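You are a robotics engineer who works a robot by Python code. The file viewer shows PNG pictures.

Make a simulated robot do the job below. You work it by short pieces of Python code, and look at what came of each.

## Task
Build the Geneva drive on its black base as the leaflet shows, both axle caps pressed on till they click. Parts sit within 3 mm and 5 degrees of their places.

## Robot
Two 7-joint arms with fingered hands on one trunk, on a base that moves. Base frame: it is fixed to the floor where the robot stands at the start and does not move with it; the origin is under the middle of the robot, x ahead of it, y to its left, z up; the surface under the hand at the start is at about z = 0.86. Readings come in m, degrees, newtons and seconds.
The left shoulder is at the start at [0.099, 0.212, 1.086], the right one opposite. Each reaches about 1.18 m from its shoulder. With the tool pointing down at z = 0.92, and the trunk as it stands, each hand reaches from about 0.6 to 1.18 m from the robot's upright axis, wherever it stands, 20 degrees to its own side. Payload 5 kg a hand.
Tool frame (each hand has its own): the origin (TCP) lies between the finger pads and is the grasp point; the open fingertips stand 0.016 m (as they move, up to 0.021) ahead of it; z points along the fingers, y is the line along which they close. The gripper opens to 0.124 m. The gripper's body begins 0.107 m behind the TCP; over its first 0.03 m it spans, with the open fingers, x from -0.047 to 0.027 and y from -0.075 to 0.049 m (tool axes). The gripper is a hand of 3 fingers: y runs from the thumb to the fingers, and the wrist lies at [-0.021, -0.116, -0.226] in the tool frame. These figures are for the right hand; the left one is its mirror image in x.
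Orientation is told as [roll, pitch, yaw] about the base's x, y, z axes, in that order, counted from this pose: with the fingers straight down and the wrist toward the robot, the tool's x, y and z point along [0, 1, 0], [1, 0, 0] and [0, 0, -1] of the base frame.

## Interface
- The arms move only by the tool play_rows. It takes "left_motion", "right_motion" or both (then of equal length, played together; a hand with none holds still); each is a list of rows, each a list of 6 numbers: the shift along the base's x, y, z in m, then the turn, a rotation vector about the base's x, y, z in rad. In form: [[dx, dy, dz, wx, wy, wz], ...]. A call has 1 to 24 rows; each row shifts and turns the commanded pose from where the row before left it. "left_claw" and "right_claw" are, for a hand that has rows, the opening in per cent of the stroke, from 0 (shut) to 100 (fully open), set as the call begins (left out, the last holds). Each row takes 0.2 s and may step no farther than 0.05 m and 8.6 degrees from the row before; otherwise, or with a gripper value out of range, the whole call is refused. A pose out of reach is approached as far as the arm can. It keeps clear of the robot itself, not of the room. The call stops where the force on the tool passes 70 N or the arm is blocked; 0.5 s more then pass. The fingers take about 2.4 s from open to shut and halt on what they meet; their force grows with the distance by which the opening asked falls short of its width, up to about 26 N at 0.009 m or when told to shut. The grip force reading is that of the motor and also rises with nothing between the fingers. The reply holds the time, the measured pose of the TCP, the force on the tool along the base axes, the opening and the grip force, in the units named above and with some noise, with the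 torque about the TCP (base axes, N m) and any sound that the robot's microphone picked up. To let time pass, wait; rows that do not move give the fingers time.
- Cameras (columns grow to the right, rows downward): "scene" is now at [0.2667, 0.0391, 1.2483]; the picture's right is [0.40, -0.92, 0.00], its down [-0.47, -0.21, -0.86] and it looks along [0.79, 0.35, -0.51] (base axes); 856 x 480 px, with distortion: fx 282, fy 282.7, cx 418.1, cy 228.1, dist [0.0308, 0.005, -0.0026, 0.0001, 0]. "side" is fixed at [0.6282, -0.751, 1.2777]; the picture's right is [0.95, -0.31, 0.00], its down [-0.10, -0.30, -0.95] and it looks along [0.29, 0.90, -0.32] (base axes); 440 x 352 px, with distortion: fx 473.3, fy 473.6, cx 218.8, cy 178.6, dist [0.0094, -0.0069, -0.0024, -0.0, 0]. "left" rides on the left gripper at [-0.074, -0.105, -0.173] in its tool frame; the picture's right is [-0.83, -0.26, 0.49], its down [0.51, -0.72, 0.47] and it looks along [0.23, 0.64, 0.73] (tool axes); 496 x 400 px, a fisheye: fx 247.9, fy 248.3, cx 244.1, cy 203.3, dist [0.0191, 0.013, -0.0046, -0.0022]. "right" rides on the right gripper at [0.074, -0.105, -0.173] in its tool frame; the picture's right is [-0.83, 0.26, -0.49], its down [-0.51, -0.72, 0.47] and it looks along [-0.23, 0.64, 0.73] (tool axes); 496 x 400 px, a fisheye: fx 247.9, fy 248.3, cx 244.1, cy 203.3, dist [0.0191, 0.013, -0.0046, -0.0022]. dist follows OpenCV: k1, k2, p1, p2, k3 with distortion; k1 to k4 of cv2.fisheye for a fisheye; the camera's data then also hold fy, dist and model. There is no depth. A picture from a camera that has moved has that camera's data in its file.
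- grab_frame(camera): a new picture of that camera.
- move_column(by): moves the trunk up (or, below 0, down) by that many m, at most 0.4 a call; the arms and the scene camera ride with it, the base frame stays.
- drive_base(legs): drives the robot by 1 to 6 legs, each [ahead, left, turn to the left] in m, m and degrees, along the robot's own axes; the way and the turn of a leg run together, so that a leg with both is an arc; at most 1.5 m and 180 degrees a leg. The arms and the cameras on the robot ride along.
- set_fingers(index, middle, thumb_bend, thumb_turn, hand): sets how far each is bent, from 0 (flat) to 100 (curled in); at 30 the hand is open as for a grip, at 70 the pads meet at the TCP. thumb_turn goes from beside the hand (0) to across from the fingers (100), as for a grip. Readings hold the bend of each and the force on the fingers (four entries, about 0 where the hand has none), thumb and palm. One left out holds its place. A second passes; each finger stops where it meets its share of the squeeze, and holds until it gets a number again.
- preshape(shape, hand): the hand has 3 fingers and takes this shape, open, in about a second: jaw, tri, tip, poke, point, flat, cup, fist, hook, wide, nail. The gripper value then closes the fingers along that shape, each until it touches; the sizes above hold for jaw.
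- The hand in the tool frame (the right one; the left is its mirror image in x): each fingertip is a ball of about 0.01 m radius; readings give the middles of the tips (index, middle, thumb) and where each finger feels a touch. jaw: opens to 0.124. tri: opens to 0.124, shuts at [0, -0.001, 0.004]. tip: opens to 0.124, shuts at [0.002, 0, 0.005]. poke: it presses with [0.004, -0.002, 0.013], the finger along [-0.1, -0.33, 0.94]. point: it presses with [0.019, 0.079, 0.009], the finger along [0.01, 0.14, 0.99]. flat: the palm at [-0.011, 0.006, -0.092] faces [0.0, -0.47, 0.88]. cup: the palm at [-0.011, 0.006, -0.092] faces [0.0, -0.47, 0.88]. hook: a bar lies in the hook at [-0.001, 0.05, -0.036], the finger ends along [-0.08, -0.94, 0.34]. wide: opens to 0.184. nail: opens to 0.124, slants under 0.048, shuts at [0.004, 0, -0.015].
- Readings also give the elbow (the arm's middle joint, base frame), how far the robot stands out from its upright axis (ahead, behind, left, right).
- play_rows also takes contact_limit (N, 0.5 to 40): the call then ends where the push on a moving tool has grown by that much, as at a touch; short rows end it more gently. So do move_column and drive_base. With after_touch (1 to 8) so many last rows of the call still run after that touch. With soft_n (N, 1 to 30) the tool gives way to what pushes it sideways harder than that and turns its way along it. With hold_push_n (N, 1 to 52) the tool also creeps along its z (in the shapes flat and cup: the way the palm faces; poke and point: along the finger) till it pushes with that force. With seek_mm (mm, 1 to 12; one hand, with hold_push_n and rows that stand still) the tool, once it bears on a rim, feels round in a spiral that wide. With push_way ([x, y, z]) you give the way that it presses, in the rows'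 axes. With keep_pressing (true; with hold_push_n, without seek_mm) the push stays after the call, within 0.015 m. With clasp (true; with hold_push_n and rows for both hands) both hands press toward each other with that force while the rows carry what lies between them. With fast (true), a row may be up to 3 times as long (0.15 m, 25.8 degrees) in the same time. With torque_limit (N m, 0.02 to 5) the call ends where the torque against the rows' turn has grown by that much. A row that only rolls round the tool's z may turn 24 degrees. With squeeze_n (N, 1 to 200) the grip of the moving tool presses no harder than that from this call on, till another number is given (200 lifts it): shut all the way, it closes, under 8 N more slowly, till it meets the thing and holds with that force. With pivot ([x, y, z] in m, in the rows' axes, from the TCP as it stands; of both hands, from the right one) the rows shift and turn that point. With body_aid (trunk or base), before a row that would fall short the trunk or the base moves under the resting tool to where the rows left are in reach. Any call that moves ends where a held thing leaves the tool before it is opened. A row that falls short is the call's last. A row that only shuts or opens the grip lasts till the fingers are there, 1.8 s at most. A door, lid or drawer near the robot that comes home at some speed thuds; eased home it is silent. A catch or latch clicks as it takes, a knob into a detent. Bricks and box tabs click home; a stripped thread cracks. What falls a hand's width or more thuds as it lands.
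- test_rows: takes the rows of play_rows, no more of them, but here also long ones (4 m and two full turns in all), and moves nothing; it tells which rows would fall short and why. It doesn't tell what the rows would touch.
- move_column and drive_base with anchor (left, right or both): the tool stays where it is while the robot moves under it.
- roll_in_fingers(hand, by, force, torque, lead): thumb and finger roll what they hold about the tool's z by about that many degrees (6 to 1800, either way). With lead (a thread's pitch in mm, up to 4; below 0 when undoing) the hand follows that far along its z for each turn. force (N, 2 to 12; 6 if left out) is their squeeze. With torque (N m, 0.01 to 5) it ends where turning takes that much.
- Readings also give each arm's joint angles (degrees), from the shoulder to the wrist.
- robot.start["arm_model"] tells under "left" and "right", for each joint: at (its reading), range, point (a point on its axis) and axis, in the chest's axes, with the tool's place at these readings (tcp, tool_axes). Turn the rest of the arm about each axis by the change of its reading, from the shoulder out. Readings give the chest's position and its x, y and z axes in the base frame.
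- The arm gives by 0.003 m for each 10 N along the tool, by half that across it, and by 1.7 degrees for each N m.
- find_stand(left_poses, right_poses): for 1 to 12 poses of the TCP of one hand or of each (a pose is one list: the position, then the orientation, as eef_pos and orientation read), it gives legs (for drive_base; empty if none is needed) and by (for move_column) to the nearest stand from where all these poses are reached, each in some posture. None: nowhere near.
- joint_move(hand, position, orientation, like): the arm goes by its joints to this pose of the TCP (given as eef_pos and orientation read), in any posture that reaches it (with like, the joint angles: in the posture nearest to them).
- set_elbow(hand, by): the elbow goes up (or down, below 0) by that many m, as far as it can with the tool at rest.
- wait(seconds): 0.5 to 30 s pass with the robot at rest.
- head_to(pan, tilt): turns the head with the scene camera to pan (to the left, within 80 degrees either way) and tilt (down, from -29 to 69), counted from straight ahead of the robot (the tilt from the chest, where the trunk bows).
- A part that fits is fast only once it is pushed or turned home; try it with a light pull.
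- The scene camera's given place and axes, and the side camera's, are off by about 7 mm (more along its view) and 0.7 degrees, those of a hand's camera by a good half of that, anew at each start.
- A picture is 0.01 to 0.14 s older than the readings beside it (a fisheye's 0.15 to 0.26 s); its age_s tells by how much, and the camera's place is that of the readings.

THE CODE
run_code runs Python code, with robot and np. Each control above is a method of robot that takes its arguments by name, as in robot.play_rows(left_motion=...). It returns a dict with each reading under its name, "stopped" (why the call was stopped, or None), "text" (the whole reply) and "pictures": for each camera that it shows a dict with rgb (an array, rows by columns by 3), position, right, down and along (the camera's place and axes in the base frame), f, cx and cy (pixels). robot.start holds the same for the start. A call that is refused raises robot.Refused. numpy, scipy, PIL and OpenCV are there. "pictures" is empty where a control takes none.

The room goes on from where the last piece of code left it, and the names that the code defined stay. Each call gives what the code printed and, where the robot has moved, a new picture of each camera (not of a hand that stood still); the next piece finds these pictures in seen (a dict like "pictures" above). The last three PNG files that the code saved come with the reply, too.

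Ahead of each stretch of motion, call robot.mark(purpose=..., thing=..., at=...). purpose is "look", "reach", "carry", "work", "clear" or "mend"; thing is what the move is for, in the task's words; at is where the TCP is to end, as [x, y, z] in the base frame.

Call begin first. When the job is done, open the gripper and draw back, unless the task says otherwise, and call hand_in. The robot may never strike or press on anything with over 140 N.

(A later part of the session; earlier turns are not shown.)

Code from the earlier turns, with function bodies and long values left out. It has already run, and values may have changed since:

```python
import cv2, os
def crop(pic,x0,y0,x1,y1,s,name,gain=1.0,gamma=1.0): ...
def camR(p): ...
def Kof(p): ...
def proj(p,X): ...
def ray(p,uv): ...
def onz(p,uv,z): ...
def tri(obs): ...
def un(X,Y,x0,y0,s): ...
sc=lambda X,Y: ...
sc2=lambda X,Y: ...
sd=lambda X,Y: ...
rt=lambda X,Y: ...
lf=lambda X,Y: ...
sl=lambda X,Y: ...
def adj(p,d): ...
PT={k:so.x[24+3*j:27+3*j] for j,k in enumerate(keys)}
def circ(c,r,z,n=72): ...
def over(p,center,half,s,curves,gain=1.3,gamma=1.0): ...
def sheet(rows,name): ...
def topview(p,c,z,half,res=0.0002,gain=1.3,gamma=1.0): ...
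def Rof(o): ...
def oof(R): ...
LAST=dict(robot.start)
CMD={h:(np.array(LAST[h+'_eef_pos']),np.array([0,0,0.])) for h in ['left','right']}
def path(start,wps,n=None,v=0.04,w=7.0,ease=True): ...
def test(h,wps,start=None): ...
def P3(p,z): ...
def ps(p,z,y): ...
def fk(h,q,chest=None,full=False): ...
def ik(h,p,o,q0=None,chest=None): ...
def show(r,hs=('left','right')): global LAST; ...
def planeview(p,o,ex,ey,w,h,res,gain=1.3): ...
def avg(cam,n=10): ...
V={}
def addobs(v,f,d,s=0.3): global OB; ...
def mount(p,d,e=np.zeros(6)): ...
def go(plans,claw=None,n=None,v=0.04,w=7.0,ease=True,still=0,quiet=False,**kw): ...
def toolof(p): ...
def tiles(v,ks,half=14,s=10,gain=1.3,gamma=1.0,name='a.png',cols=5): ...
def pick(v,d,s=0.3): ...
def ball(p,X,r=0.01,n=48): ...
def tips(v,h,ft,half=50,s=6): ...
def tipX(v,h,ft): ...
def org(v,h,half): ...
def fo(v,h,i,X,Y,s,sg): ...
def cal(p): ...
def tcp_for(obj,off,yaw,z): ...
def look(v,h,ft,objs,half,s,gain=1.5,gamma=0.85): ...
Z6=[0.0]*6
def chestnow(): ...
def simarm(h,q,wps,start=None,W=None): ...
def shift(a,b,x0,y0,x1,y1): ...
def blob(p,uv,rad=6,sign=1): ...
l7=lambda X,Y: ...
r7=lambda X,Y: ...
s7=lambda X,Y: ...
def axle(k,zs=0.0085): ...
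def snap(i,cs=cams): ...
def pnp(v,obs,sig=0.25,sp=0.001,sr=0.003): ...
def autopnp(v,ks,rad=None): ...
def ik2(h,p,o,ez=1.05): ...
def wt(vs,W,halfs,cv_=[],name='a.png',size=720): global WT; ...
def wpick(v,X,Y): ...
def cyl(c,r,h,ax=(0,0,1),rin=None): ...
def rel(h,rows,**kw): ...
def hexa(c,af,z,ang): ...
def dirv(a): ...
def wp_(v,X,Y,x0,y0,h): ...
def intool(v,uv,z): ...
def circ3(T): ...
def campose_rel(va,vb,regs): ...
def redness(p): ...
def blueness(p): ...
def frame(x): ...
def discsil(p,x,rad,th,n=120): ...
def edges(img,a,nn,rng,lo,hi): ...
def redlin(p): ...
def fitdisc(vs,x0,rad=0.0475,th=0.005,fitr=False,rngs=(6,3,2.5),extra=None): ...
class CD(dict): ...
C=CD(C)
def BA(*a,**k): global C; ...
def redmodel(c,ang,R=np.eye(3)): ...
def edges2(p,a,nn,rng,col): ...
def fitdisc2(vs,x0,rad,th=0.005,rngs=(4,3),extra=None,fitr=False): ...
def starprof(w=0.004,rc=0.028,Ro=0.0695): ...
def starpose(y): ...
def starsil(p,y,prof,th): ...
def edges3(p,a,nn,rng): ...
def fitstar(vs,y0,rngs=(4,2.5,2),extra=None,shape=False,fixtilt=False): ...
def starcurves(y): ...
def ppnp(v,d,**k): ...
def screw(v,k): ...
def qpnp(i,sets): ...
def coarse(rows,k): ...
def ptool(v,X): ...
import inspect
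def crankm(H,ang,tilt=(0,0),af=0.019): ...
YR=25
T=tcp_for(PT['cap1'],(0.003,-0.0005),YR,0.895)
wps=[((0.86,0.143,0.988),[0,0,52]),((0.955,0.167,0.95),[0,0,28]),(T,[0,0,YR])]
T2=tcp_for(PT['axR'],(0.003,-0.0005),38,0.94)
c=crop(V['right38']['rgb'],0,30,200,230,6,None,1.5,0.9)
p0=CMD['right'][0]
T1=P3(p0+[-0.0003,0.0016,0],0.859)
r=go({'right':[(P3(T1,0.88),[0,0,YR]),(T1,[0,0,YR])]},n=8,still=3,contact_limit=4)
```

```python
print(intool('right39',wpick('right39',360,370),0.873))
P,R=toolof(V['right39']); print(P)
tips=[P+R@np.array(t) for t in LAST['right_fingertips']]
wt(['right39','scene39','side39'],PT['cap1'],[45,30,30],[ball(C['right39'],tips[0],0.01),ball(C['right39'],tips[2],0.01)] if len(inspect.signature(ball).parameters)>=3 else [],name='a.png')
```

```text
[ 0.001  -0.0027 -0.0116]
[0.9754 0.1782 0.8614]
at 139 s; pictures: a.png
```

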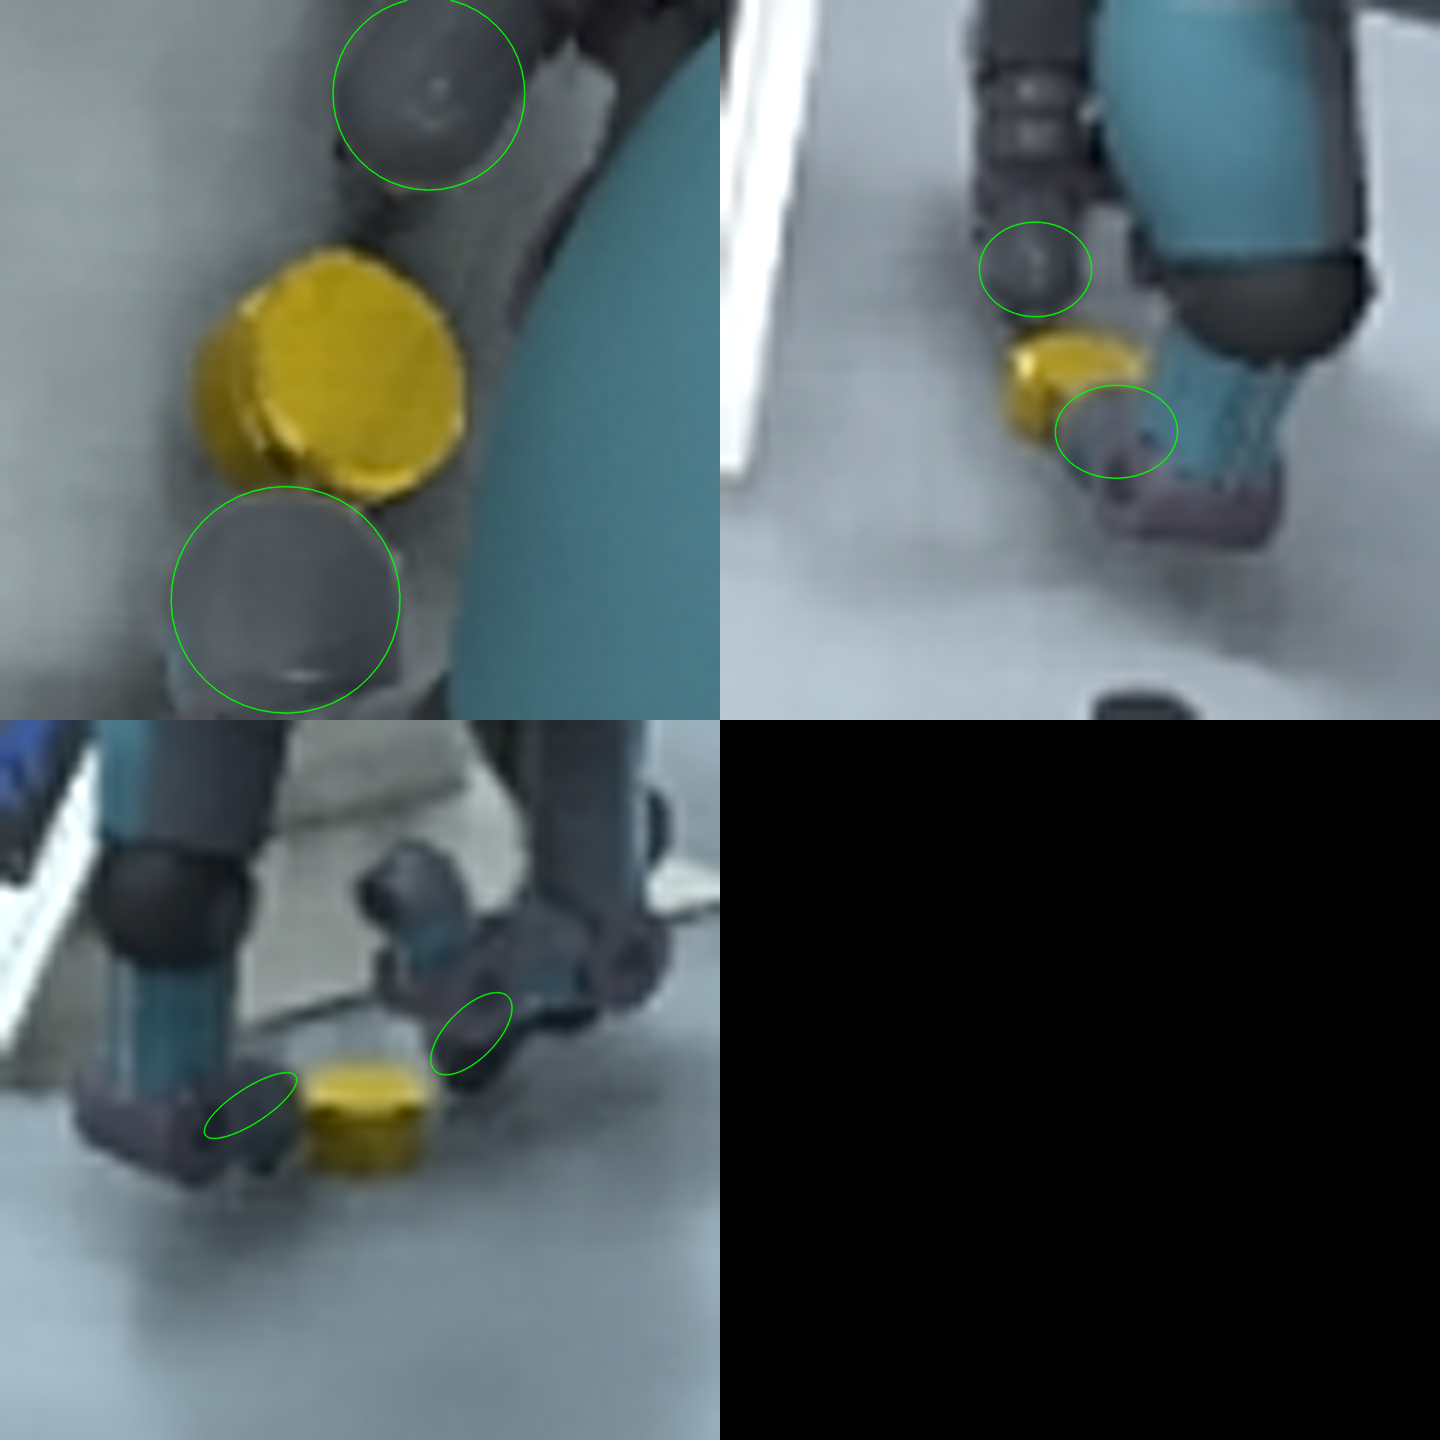

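```python
r=rel('right',[[-0.001,-0.0022,-0.001],[0,0,-0.001],Z6,Z6,Z6,Z6],hold_push_n=3)
snap(40)
wt(['right40','scene40','side40'],PT['cap1'],[45,30,30],cyl(PT['cap1'],0.012,0.013),name='a.png')
```

```text
t 139.9 stopped None
  right_eef_pos: [0.9742, 0.1759, 0.8564]
  right_orientation: [0.2, -0.1, 24.7]
  right_ft_force: [-0.3, 0.1, 2.0]
  right_mean force: [0.38, 0.01, 1.87]
  right_ft_torque: [0.04, -0.05, 0.0]
  right_gripper_width: 0.0381
  right_grip_force: 0.0
  right_shape: nail
  right_bend: [70.0, 93.0, 50.0, 100.0]
  right_finger forces: [2.6, 0.1, 0.0, 0.0, 0.0, 0.1]
  right_fingertips: [[0.0039, 0.0291, -0.0145], [-0.0131, -0.0042, -0.0573], [0.0032, -0.0295, -0.0154]]
  right_touch: [[0.0088, 0.0242, -0.0055], -, -]
  right_joint angles: [142.6, 29.1, -115.8, 89.8, 73.2, -48.2, 57.8]
  right_elbow: [0.6732, -0.2685, 1.1978]
  right joints allow a turn about the tool's z of: [150.0, -140.0]
at 140 s; pictures: scene, right, side, a.png
```

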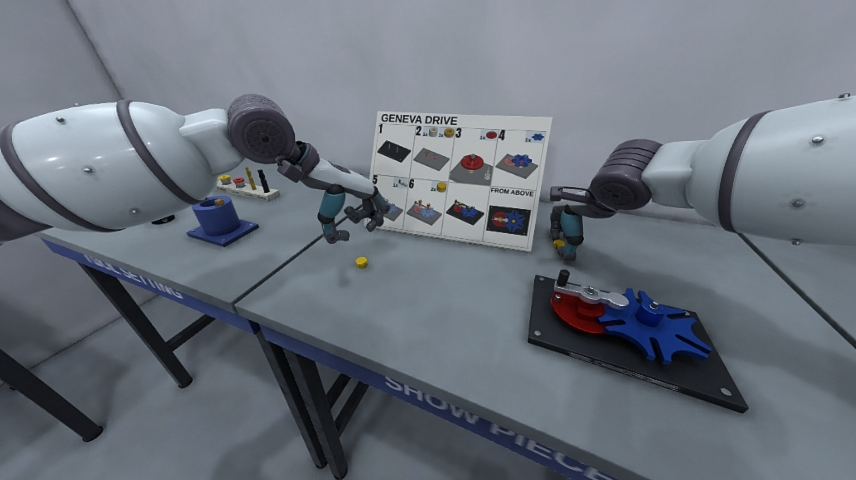

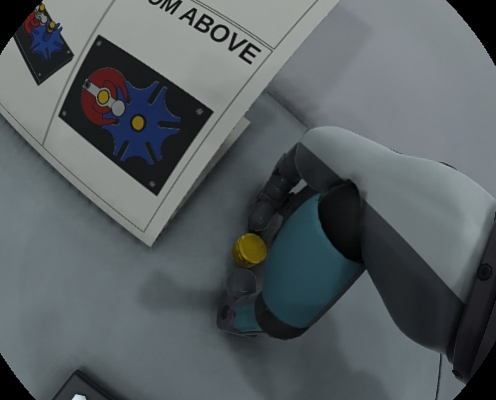

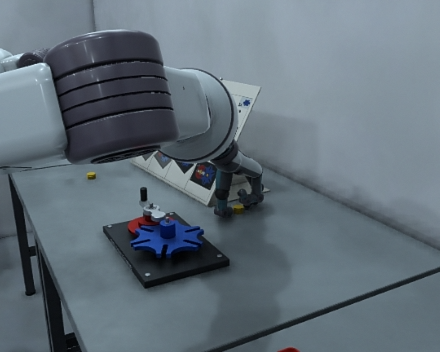

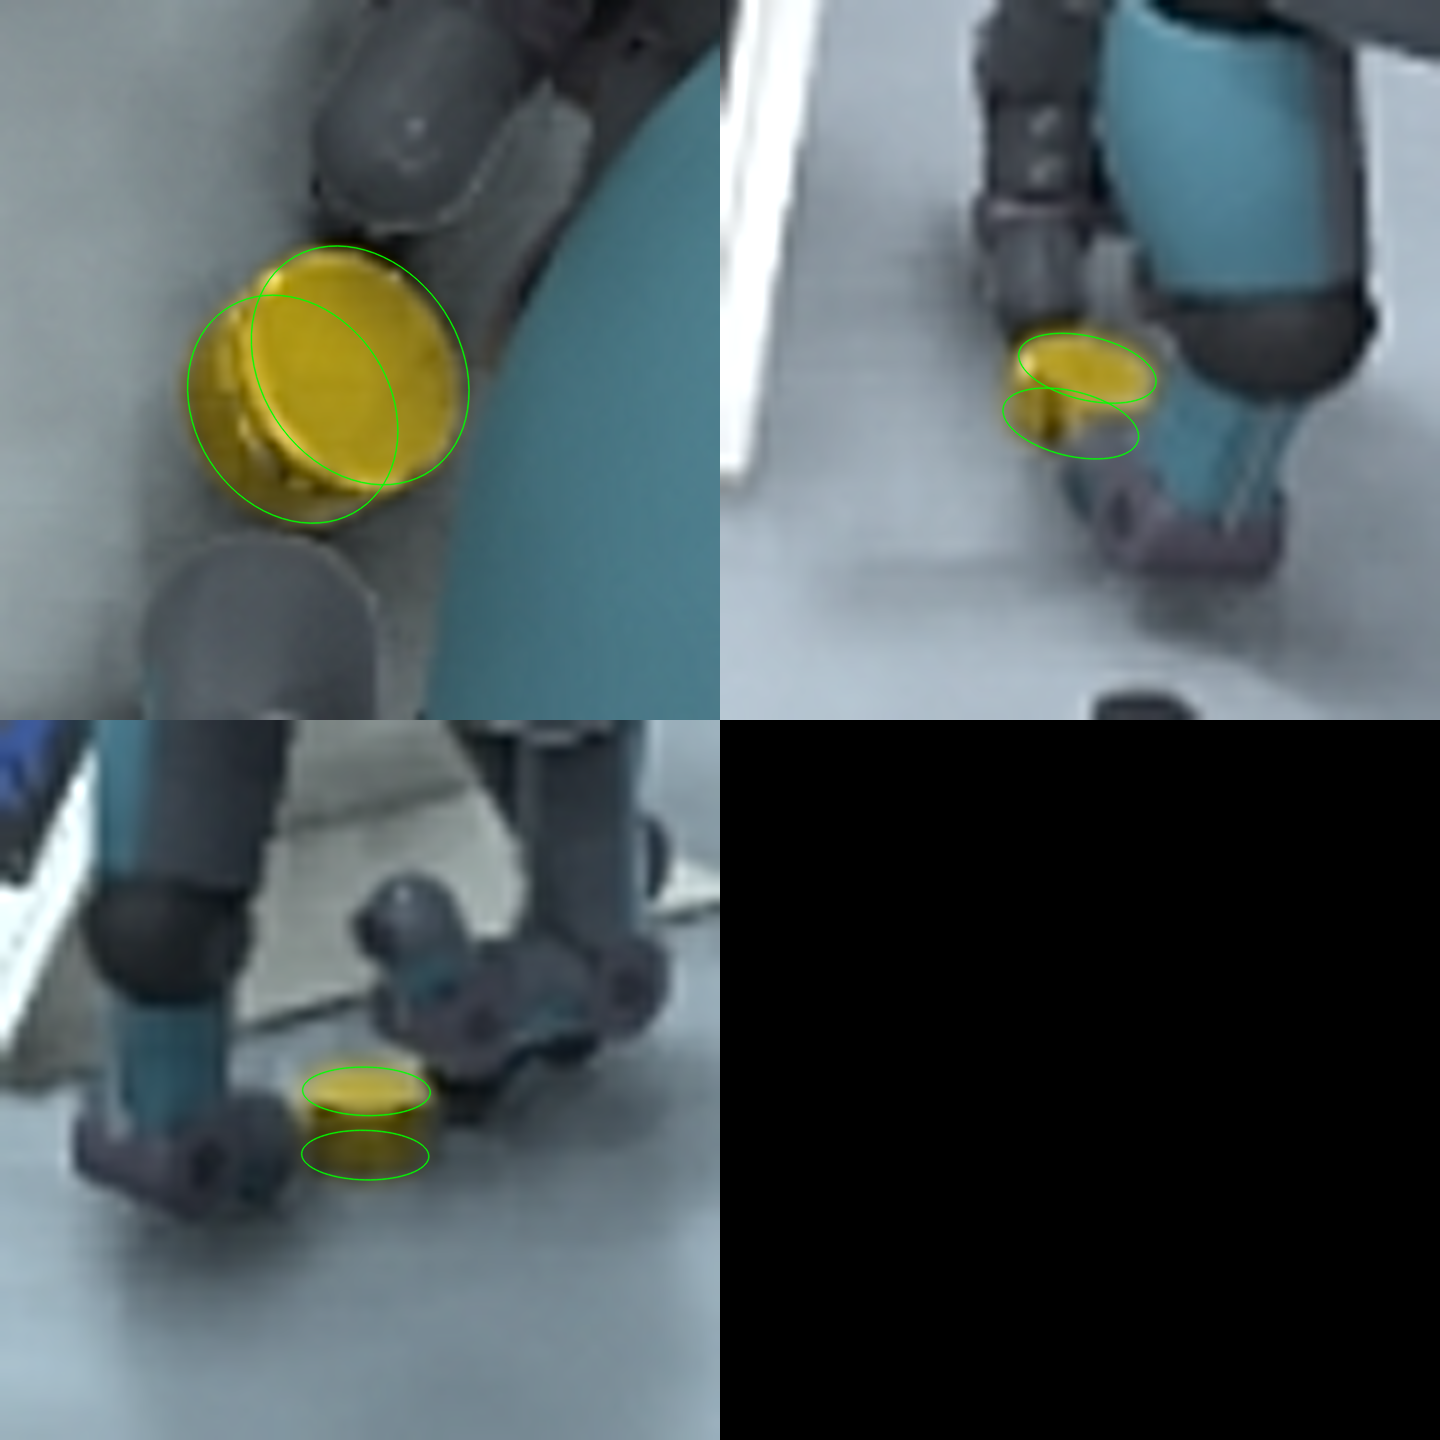

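```python
print(intool('right40',wpick('right40',354,368),0.873))
r=rel('right',[Z6]*7,right_claw=0,squeeze_n=10,hold_push_n=3)
snap(41)
wt(['right41','scene41','side41'],PT['cap1'],[45,30,30],cyl(PT['cap1'],0.012,0.013),name='a.png')
```

```text
[ 0.0031 -0.0013 -0.0175]
t 142.1 stopped None
  right_eef_pos: [0.9747, 0.1761, 0.8541]
  right_orientation: [0.2, 0.0, 24.8]
  right_ft_force: [0.3, 0.4, 2.5]
  right_mean force: [0.8, 0.16, 2.61]
  right_ft_torque: [0.02, 0.01, -0.01]
  right_gripper_width: 0.0183
  right_grip_force: 9.9
  right_shape: nail
  right_bend: [73.0, 99.0, 50.0, 100.0]
  right_finger forces: [10.7, 0.0, 0.1, 0.0, 8.2, 0.1]
  right_fingertips: [[0.0046, 0.0168, -0.0154], [-0.0132, -0.0035, -0.0679], [0.0035, -0.0222, -0.0164]]
  right_touch: [[0.0058, 0.0101, -0.0114], -, [0.0043, -0.012, -0.017]]
  right_joint angles: [142.6, 29.1, -115.9, 89.8, 73.3, -48.2, 57.8]
  right_elbow: [0.6718, -0.2663, 1.1986]
  right joints allow a turn about the tool's z of: [150.0, -140.0]
at 142 s; pictures: scene, right, side, a.png
```

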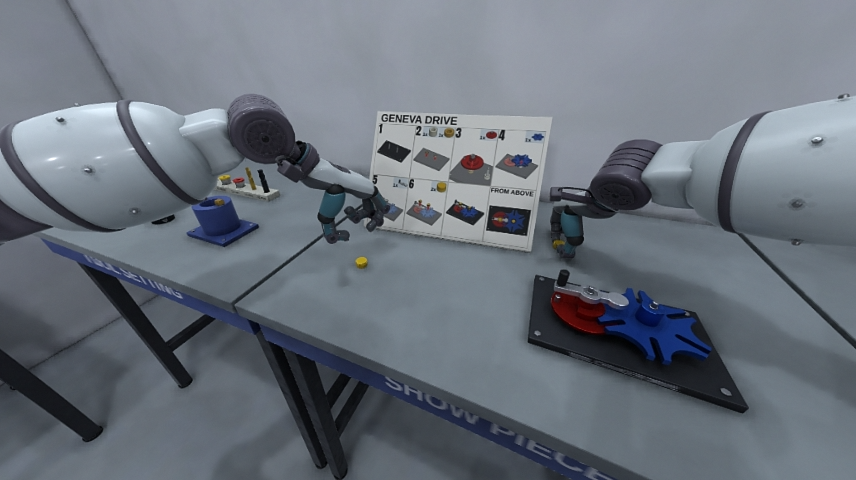

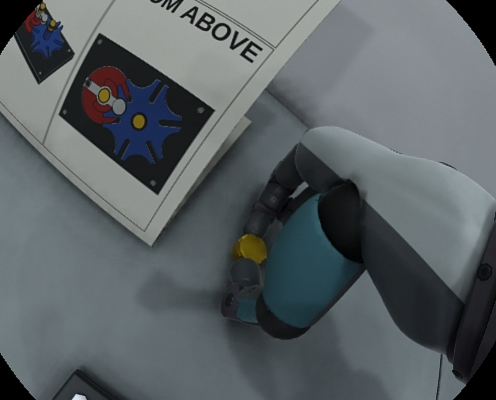

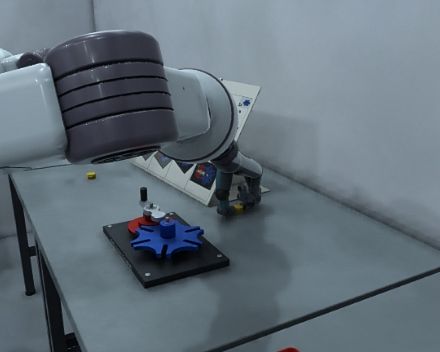

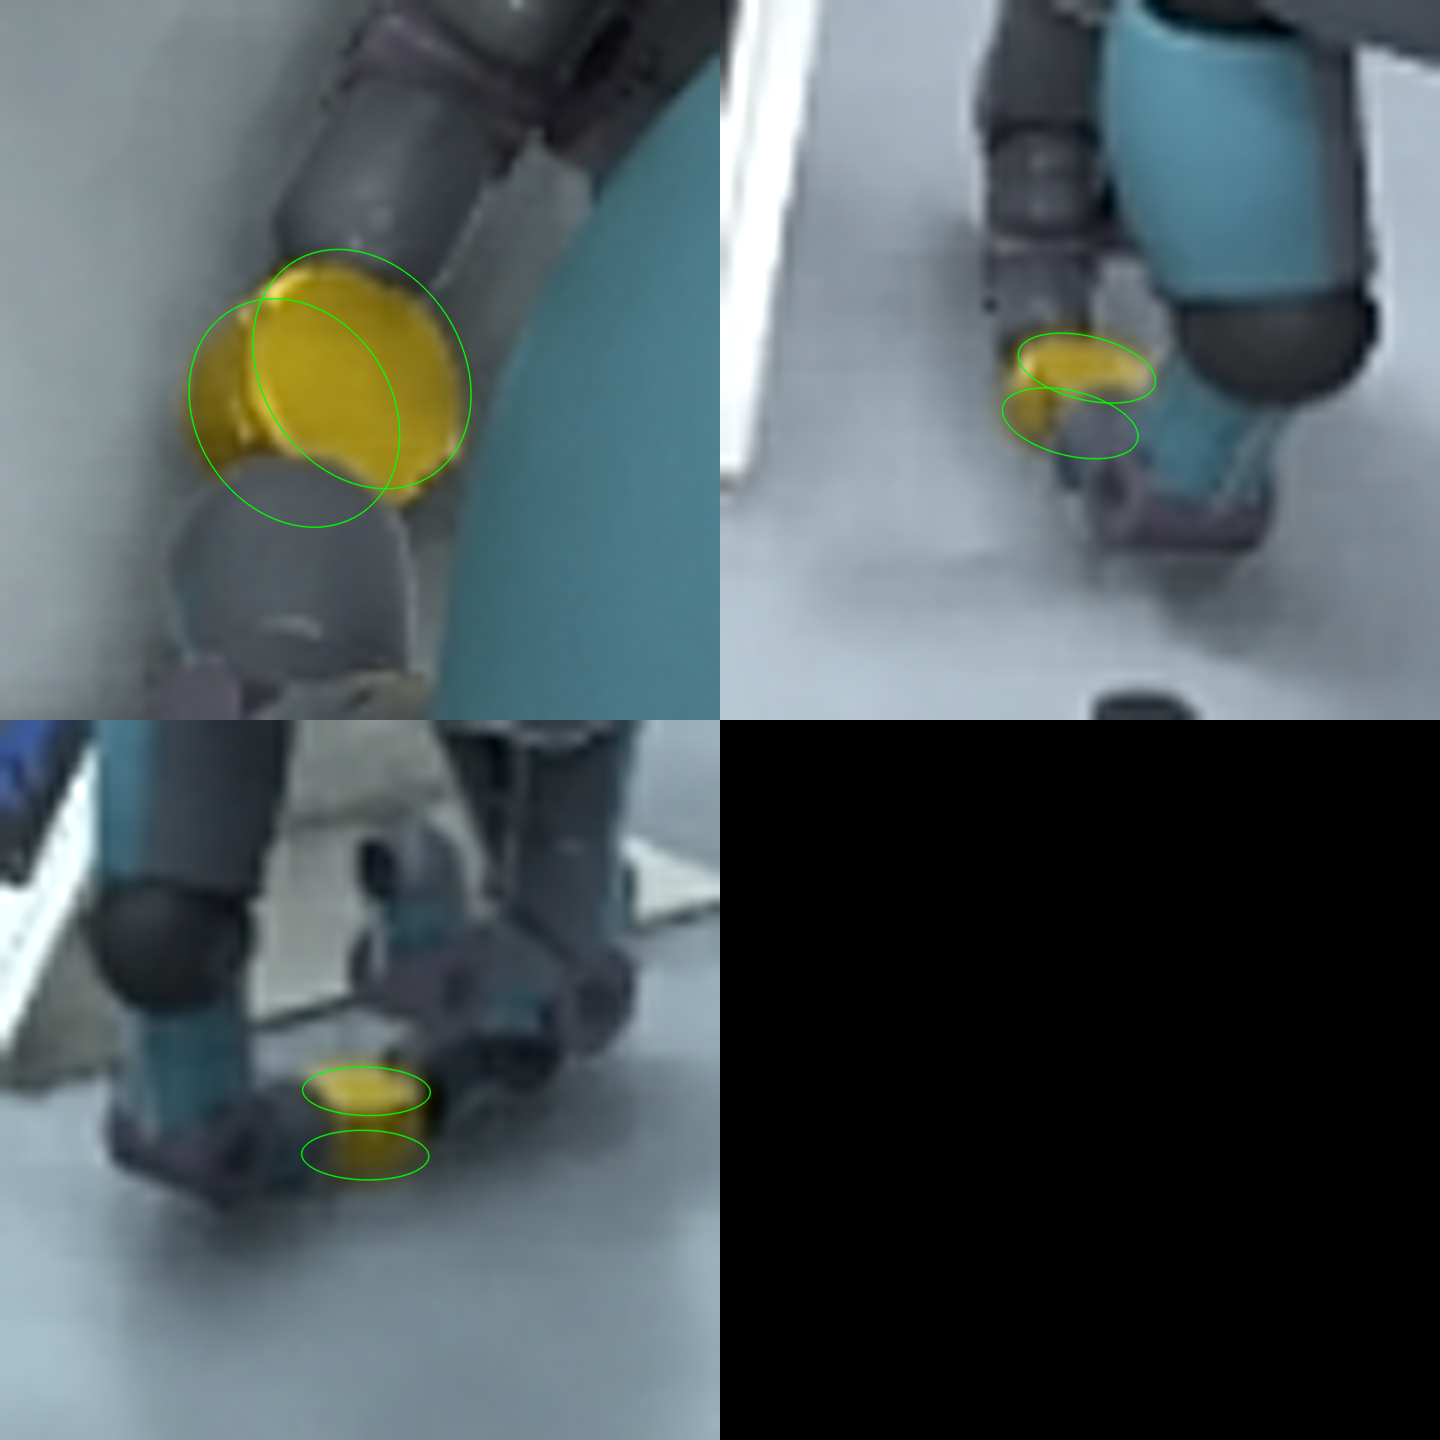

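```python
robot.mark(purpose='carry',thing='yellow axle cap',at=[T2[0],T2[1],0.92])
r=rel('right',[[0,0,0.004],[0,0,0.008],[0,0,0.008],[0,0,0.005],Z6])
snap(42)
P,R=toolof(V['right42']); K=P+R@np.array([0.003,-0.002,-0.018])
wt(['right42','scene42','side42'],K,[45,30,30],cyl(K,0.012,0.013),name='a.png')
```

```text
t 143.3 stopped None
  right_eef_pos: [0.9727, 0.1763, 0.8791]
  right_orientation: [0.2, 0.0, 24.8]
  right_ft_force: [0.0, 0.4, 0.1]
  right_ft_torque: [-0.01, 0.0, -0.03]
  right_gripper_width: 0.0179
  right_grip_force: 9.9
  right_shape: nail
  right_bend: [73.0, 100.0, 50.0, 100.0]
  right_finger forces: [7.6, 0.0, 0.0, 0.0, 7.7, 0.0]
  right_fingertips: [[0.0046, 0.0168, -0.0154], [-0.0127, -0.003, -0.0715], [0.0035, -0.0222, -0.0164]]
  right_touch: [[0.0041, 0.01, -0.0139], -, [0.0046, -0.0131, -0.0176]]
  right_joint angles: [143.8, 29.4, -114.5, 89.7, 75.2, -49.9, 56.0]
  right_elbow: [0.6695, -0.2672, 1.2076]
  right joints allow a turn about the tool's z of: [150.0, -130.0]
at 143 s; pictures: scene, right, side, a.png
```

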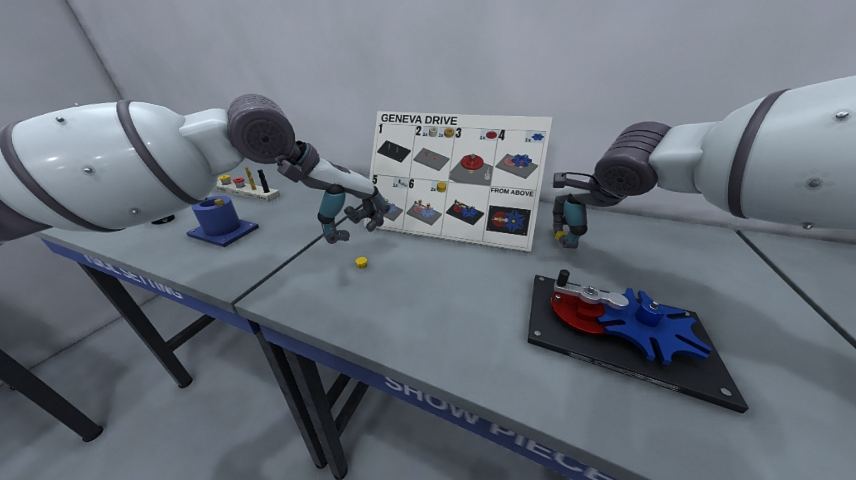

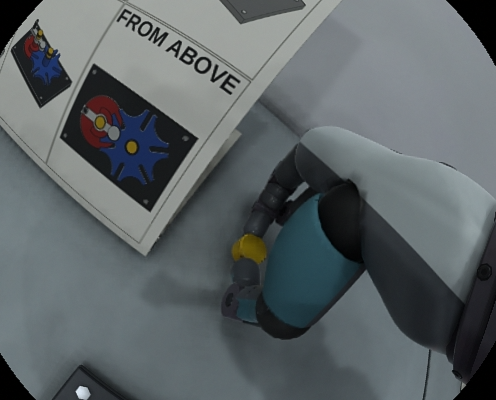

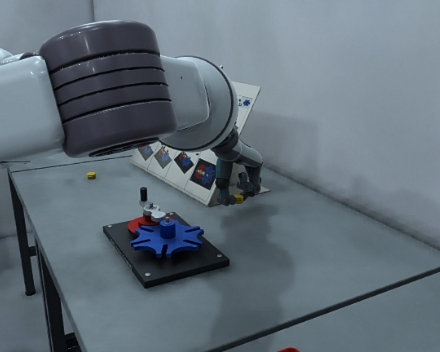

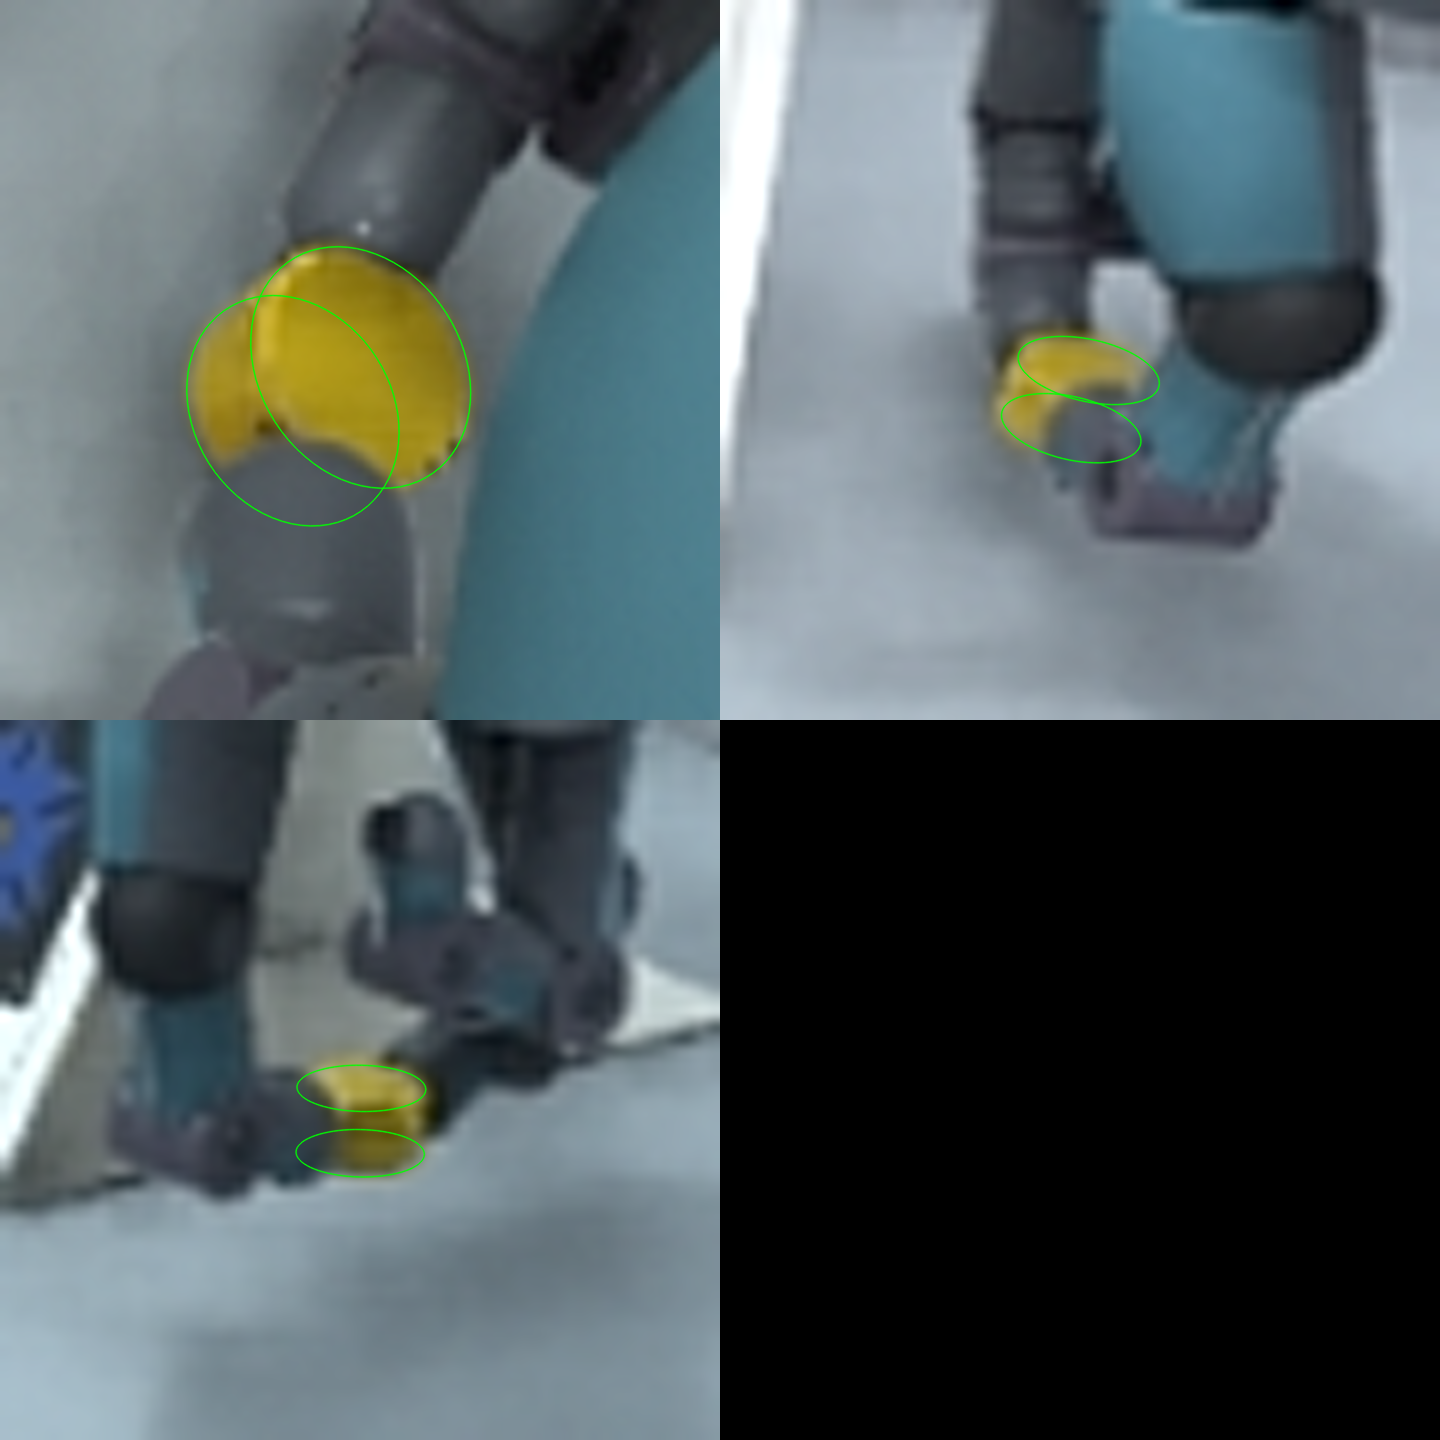

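```python
cs=[crop(V['right%d'%i]['rgb'],225,224,275,274,14,None,2.0,0.9) for i in (40,41,42)]
sheet([cs[:2],cs[2:]],'a.png')
```

```text
at 143 s; pictures: a.png
```

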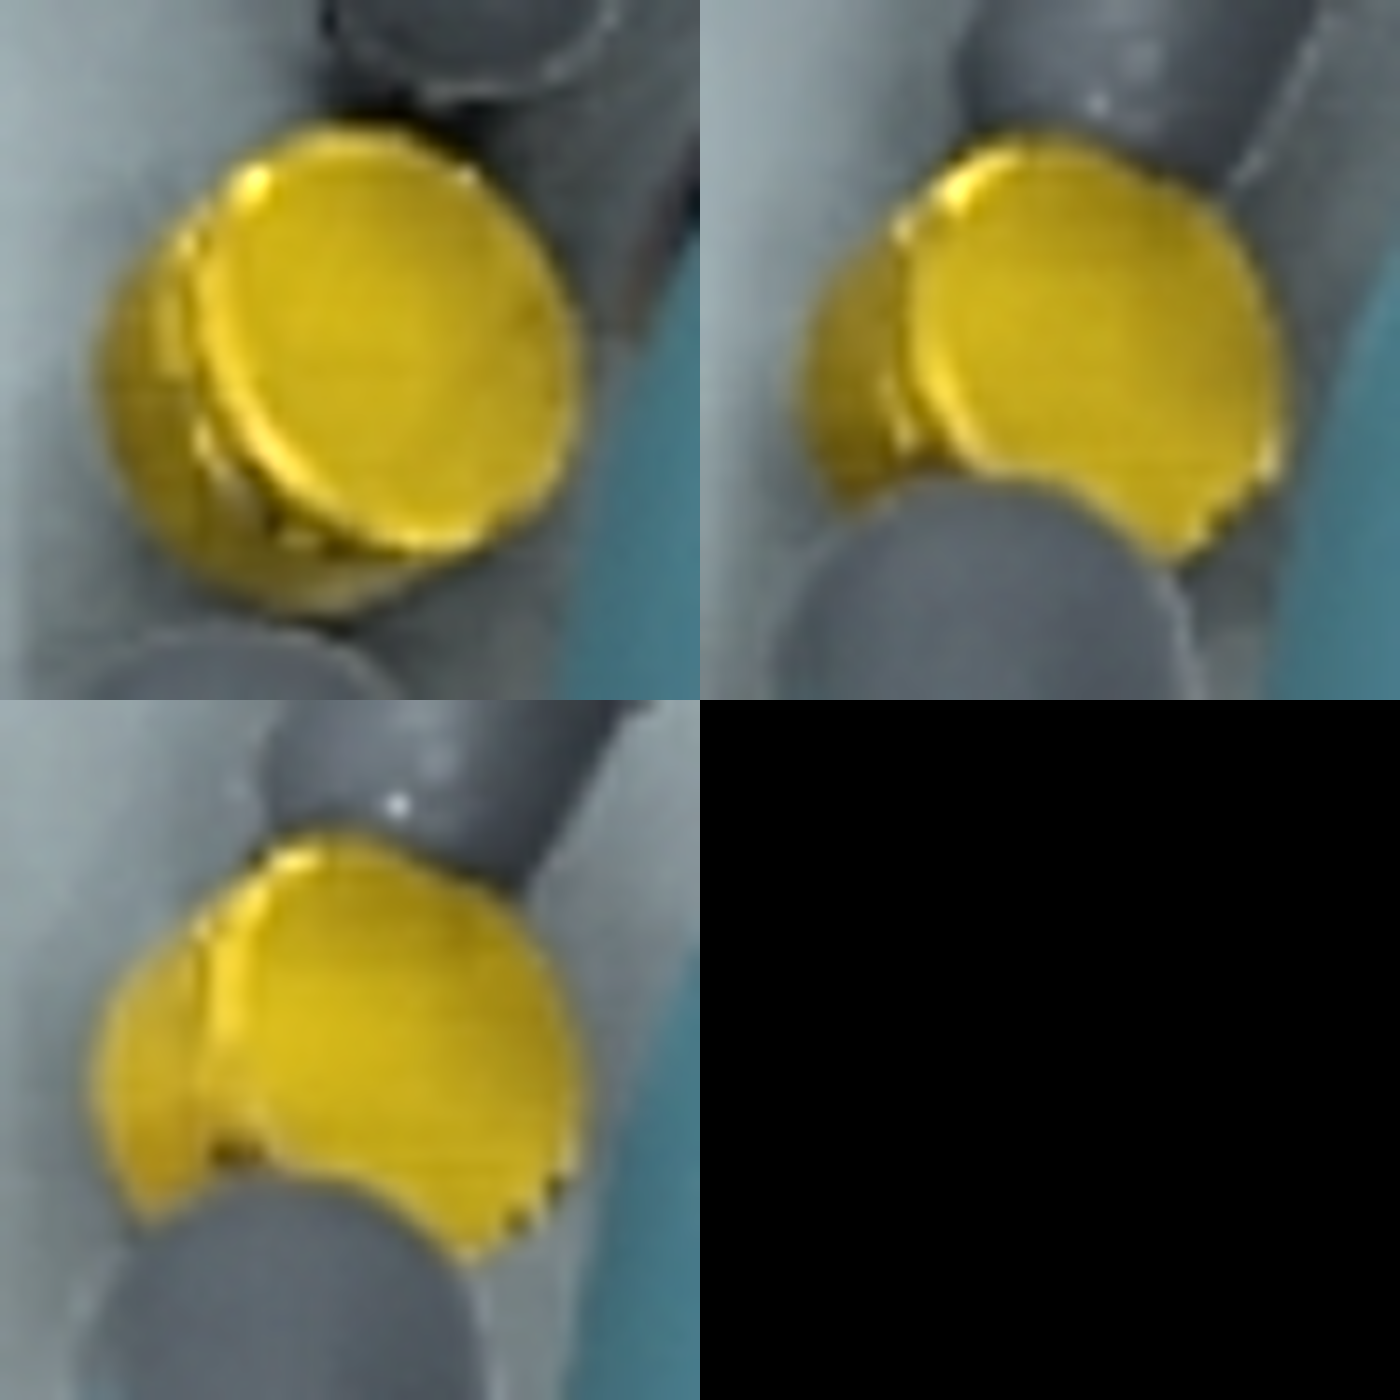

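```python
KC=intool('right41',un(395,352,225,224,14),0.873); print(KC)
YP=38
T2=tcp_for(PT['axR'],(0.0035,-0.002),YP,0.9335); print(T2)
p0=CMD['right'][0]
r=go({'right':[(p0+[-0.008,-0.012,0.045],[0,0,26]),((0.87,0.09,0.968),[0,0,32]),(T2+[0.006,0.005,0.02],[0,0,YP]),(T2,[0,0,YP])]},n=16,still=3)
snap(43)
qpnp(43,dict(scene=['sNL','sFL','sNR'],side=['sNL','sFL','sNR','sFR']))
tiles('right43',['sNL','sFL','sFR','axL','axR'],name='b.png')
P,R=toolof(V['right43']); K=P+R@KC; print(K-PT['axR'])
wt(['right43','scene43','side43'],K-[0,0,0.012],[45,30,30],cyl(K,0.012,0.013)+axle('axR')[:2],name='a.png')
```

```text
[ 0.0031 -0.0026 -0.0181]
[0.785  0.0244 0.9335]
t 147.2 stopped None
  right_eef_pos: [0.784, 0.0225, 0.9298]
  right_orientation: [-0.1, 0.4, 37.6]
  right_ft_force: [-0.1, 0.8, 0.1]
  right_mean force: [-0.11, 0.88, 0.51]
  right_ft_torque: [0.02, 0.03, 0.03]
  right_gripper_width: 0.0173
  right_grip_force: 10.2
  right_shape: nail
  right_bend: [73.0, 100.0, 50.0, 100.0]
  right_finger forces: [7.9, 0.0, 0.0, 0.1, 7.4, 0.1]
  right_fingertips: [[0.0046, 0.0168, -0.0154], [-0.0127, -0.003, -0.0715], [0.0035, -0.0222, -0.0164]]
  right_touch: [[0.0028, 0.0097, -0.0123], -, [0.0045, -0.0134, -0.0166]]
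  right_joint angles: [148.3, 58.6, -107.0, 124.3, 75.4, -57.3, 45.3]
  right_elbow: [0.551, -0.4815, 1.1849]
  right joints allow a turn about the tool's z of: [130.0, -210.0]
scene43 pnp [ 0.   0.1  0.1  0.1 -0.  -0.7] res [-0.05 -0.08  0.03  0.07  0.01  0.01]
side43 pnp [-0.1  0.6  0.4 -1.2  0.  -0.6] res [ 0.03  0.03  0.13  0.39 -0.12 -0.19 -0.04 -0.21]
[-0.0001 -0.0031  0.015 ]
at 147 s; pictures: scene, right, side, b.png, a.png
```

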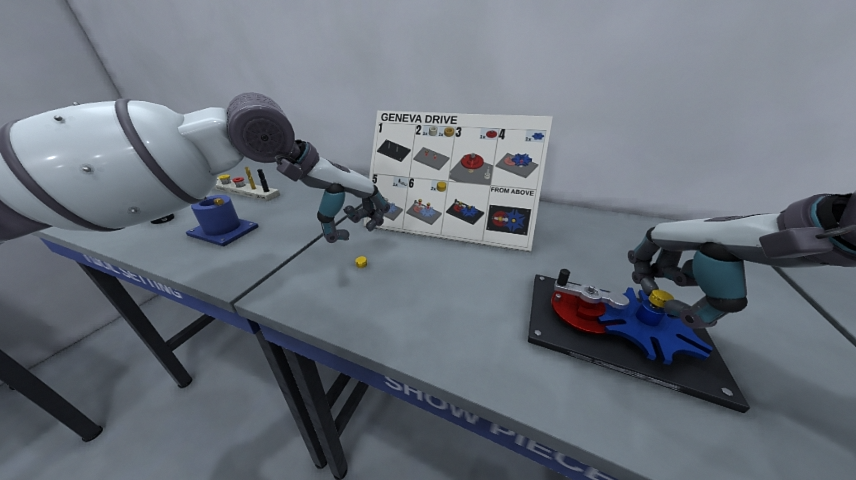

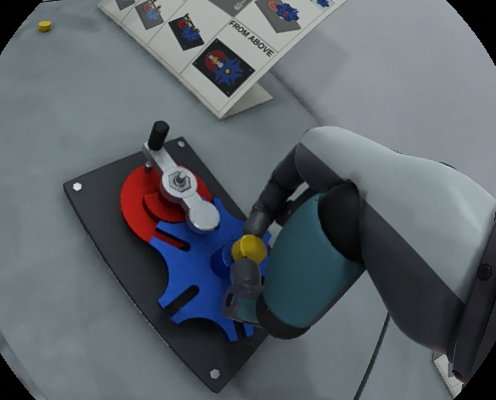

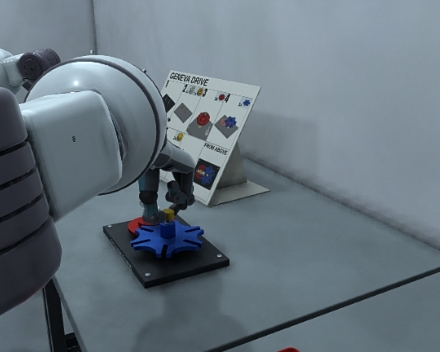

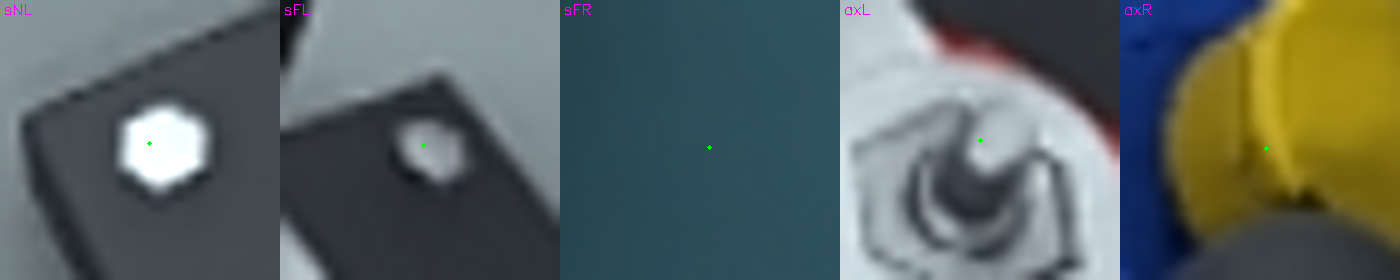

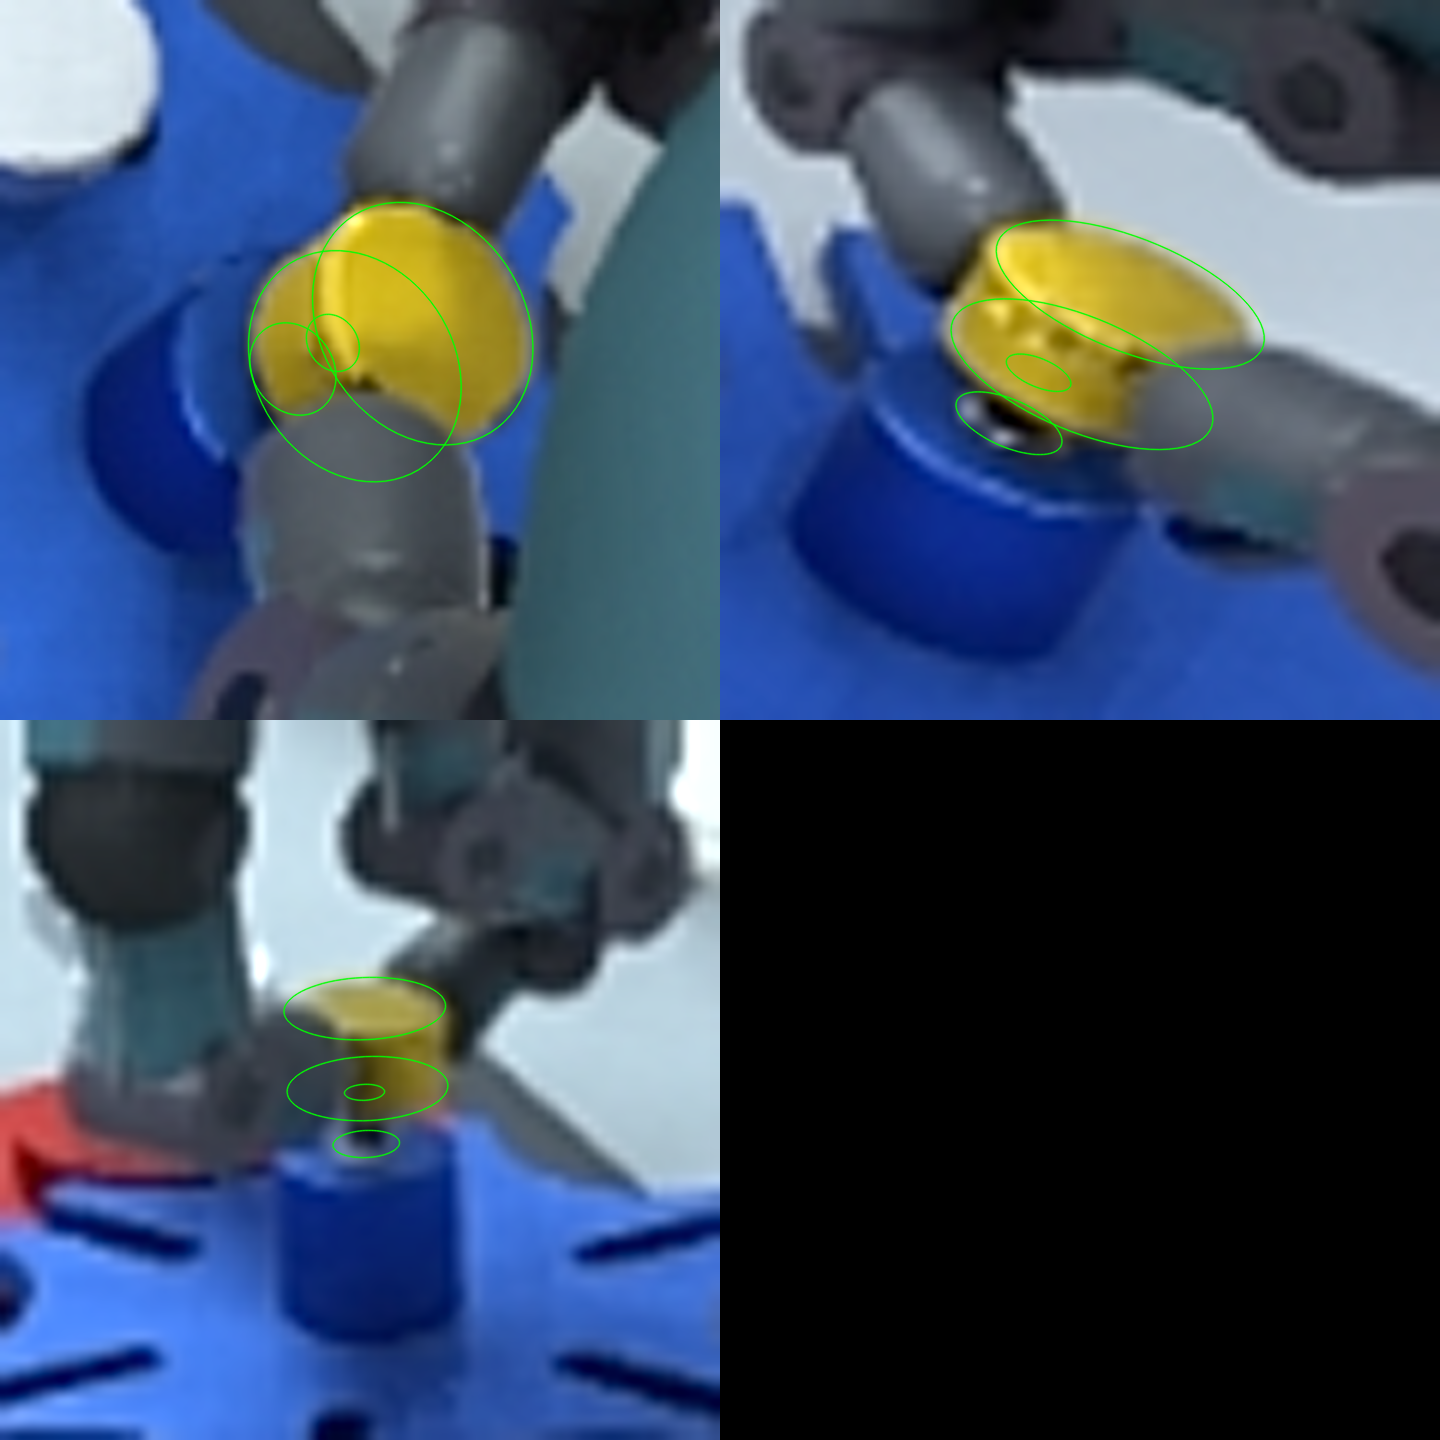

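```python
pnp('right43',{**{k:screw('right43',k) for k in ('sNL','sFL','sNR')}})
wt(['right43','scene43','side43'],K-[0,0,0.008],[24,18,20],[],name='a.png')
wt(['right43','scene43','side43'],K-[0,0,0.008],[24,18,20],cyl(K,0.012,0.013)+axle('axR')[:2]+[circ(PT['axR'],0.013,0.9245),circ(PT['axR'],0.013,0.902)],name='c.png')
```

```text
right43 pnp [-0.7  0.1  0.5  0.5  1.   1.7] res [-0.07  0.   -0.   -0.03  0.03  0.01]
at 147 s; pictures: a.png, c.png
```

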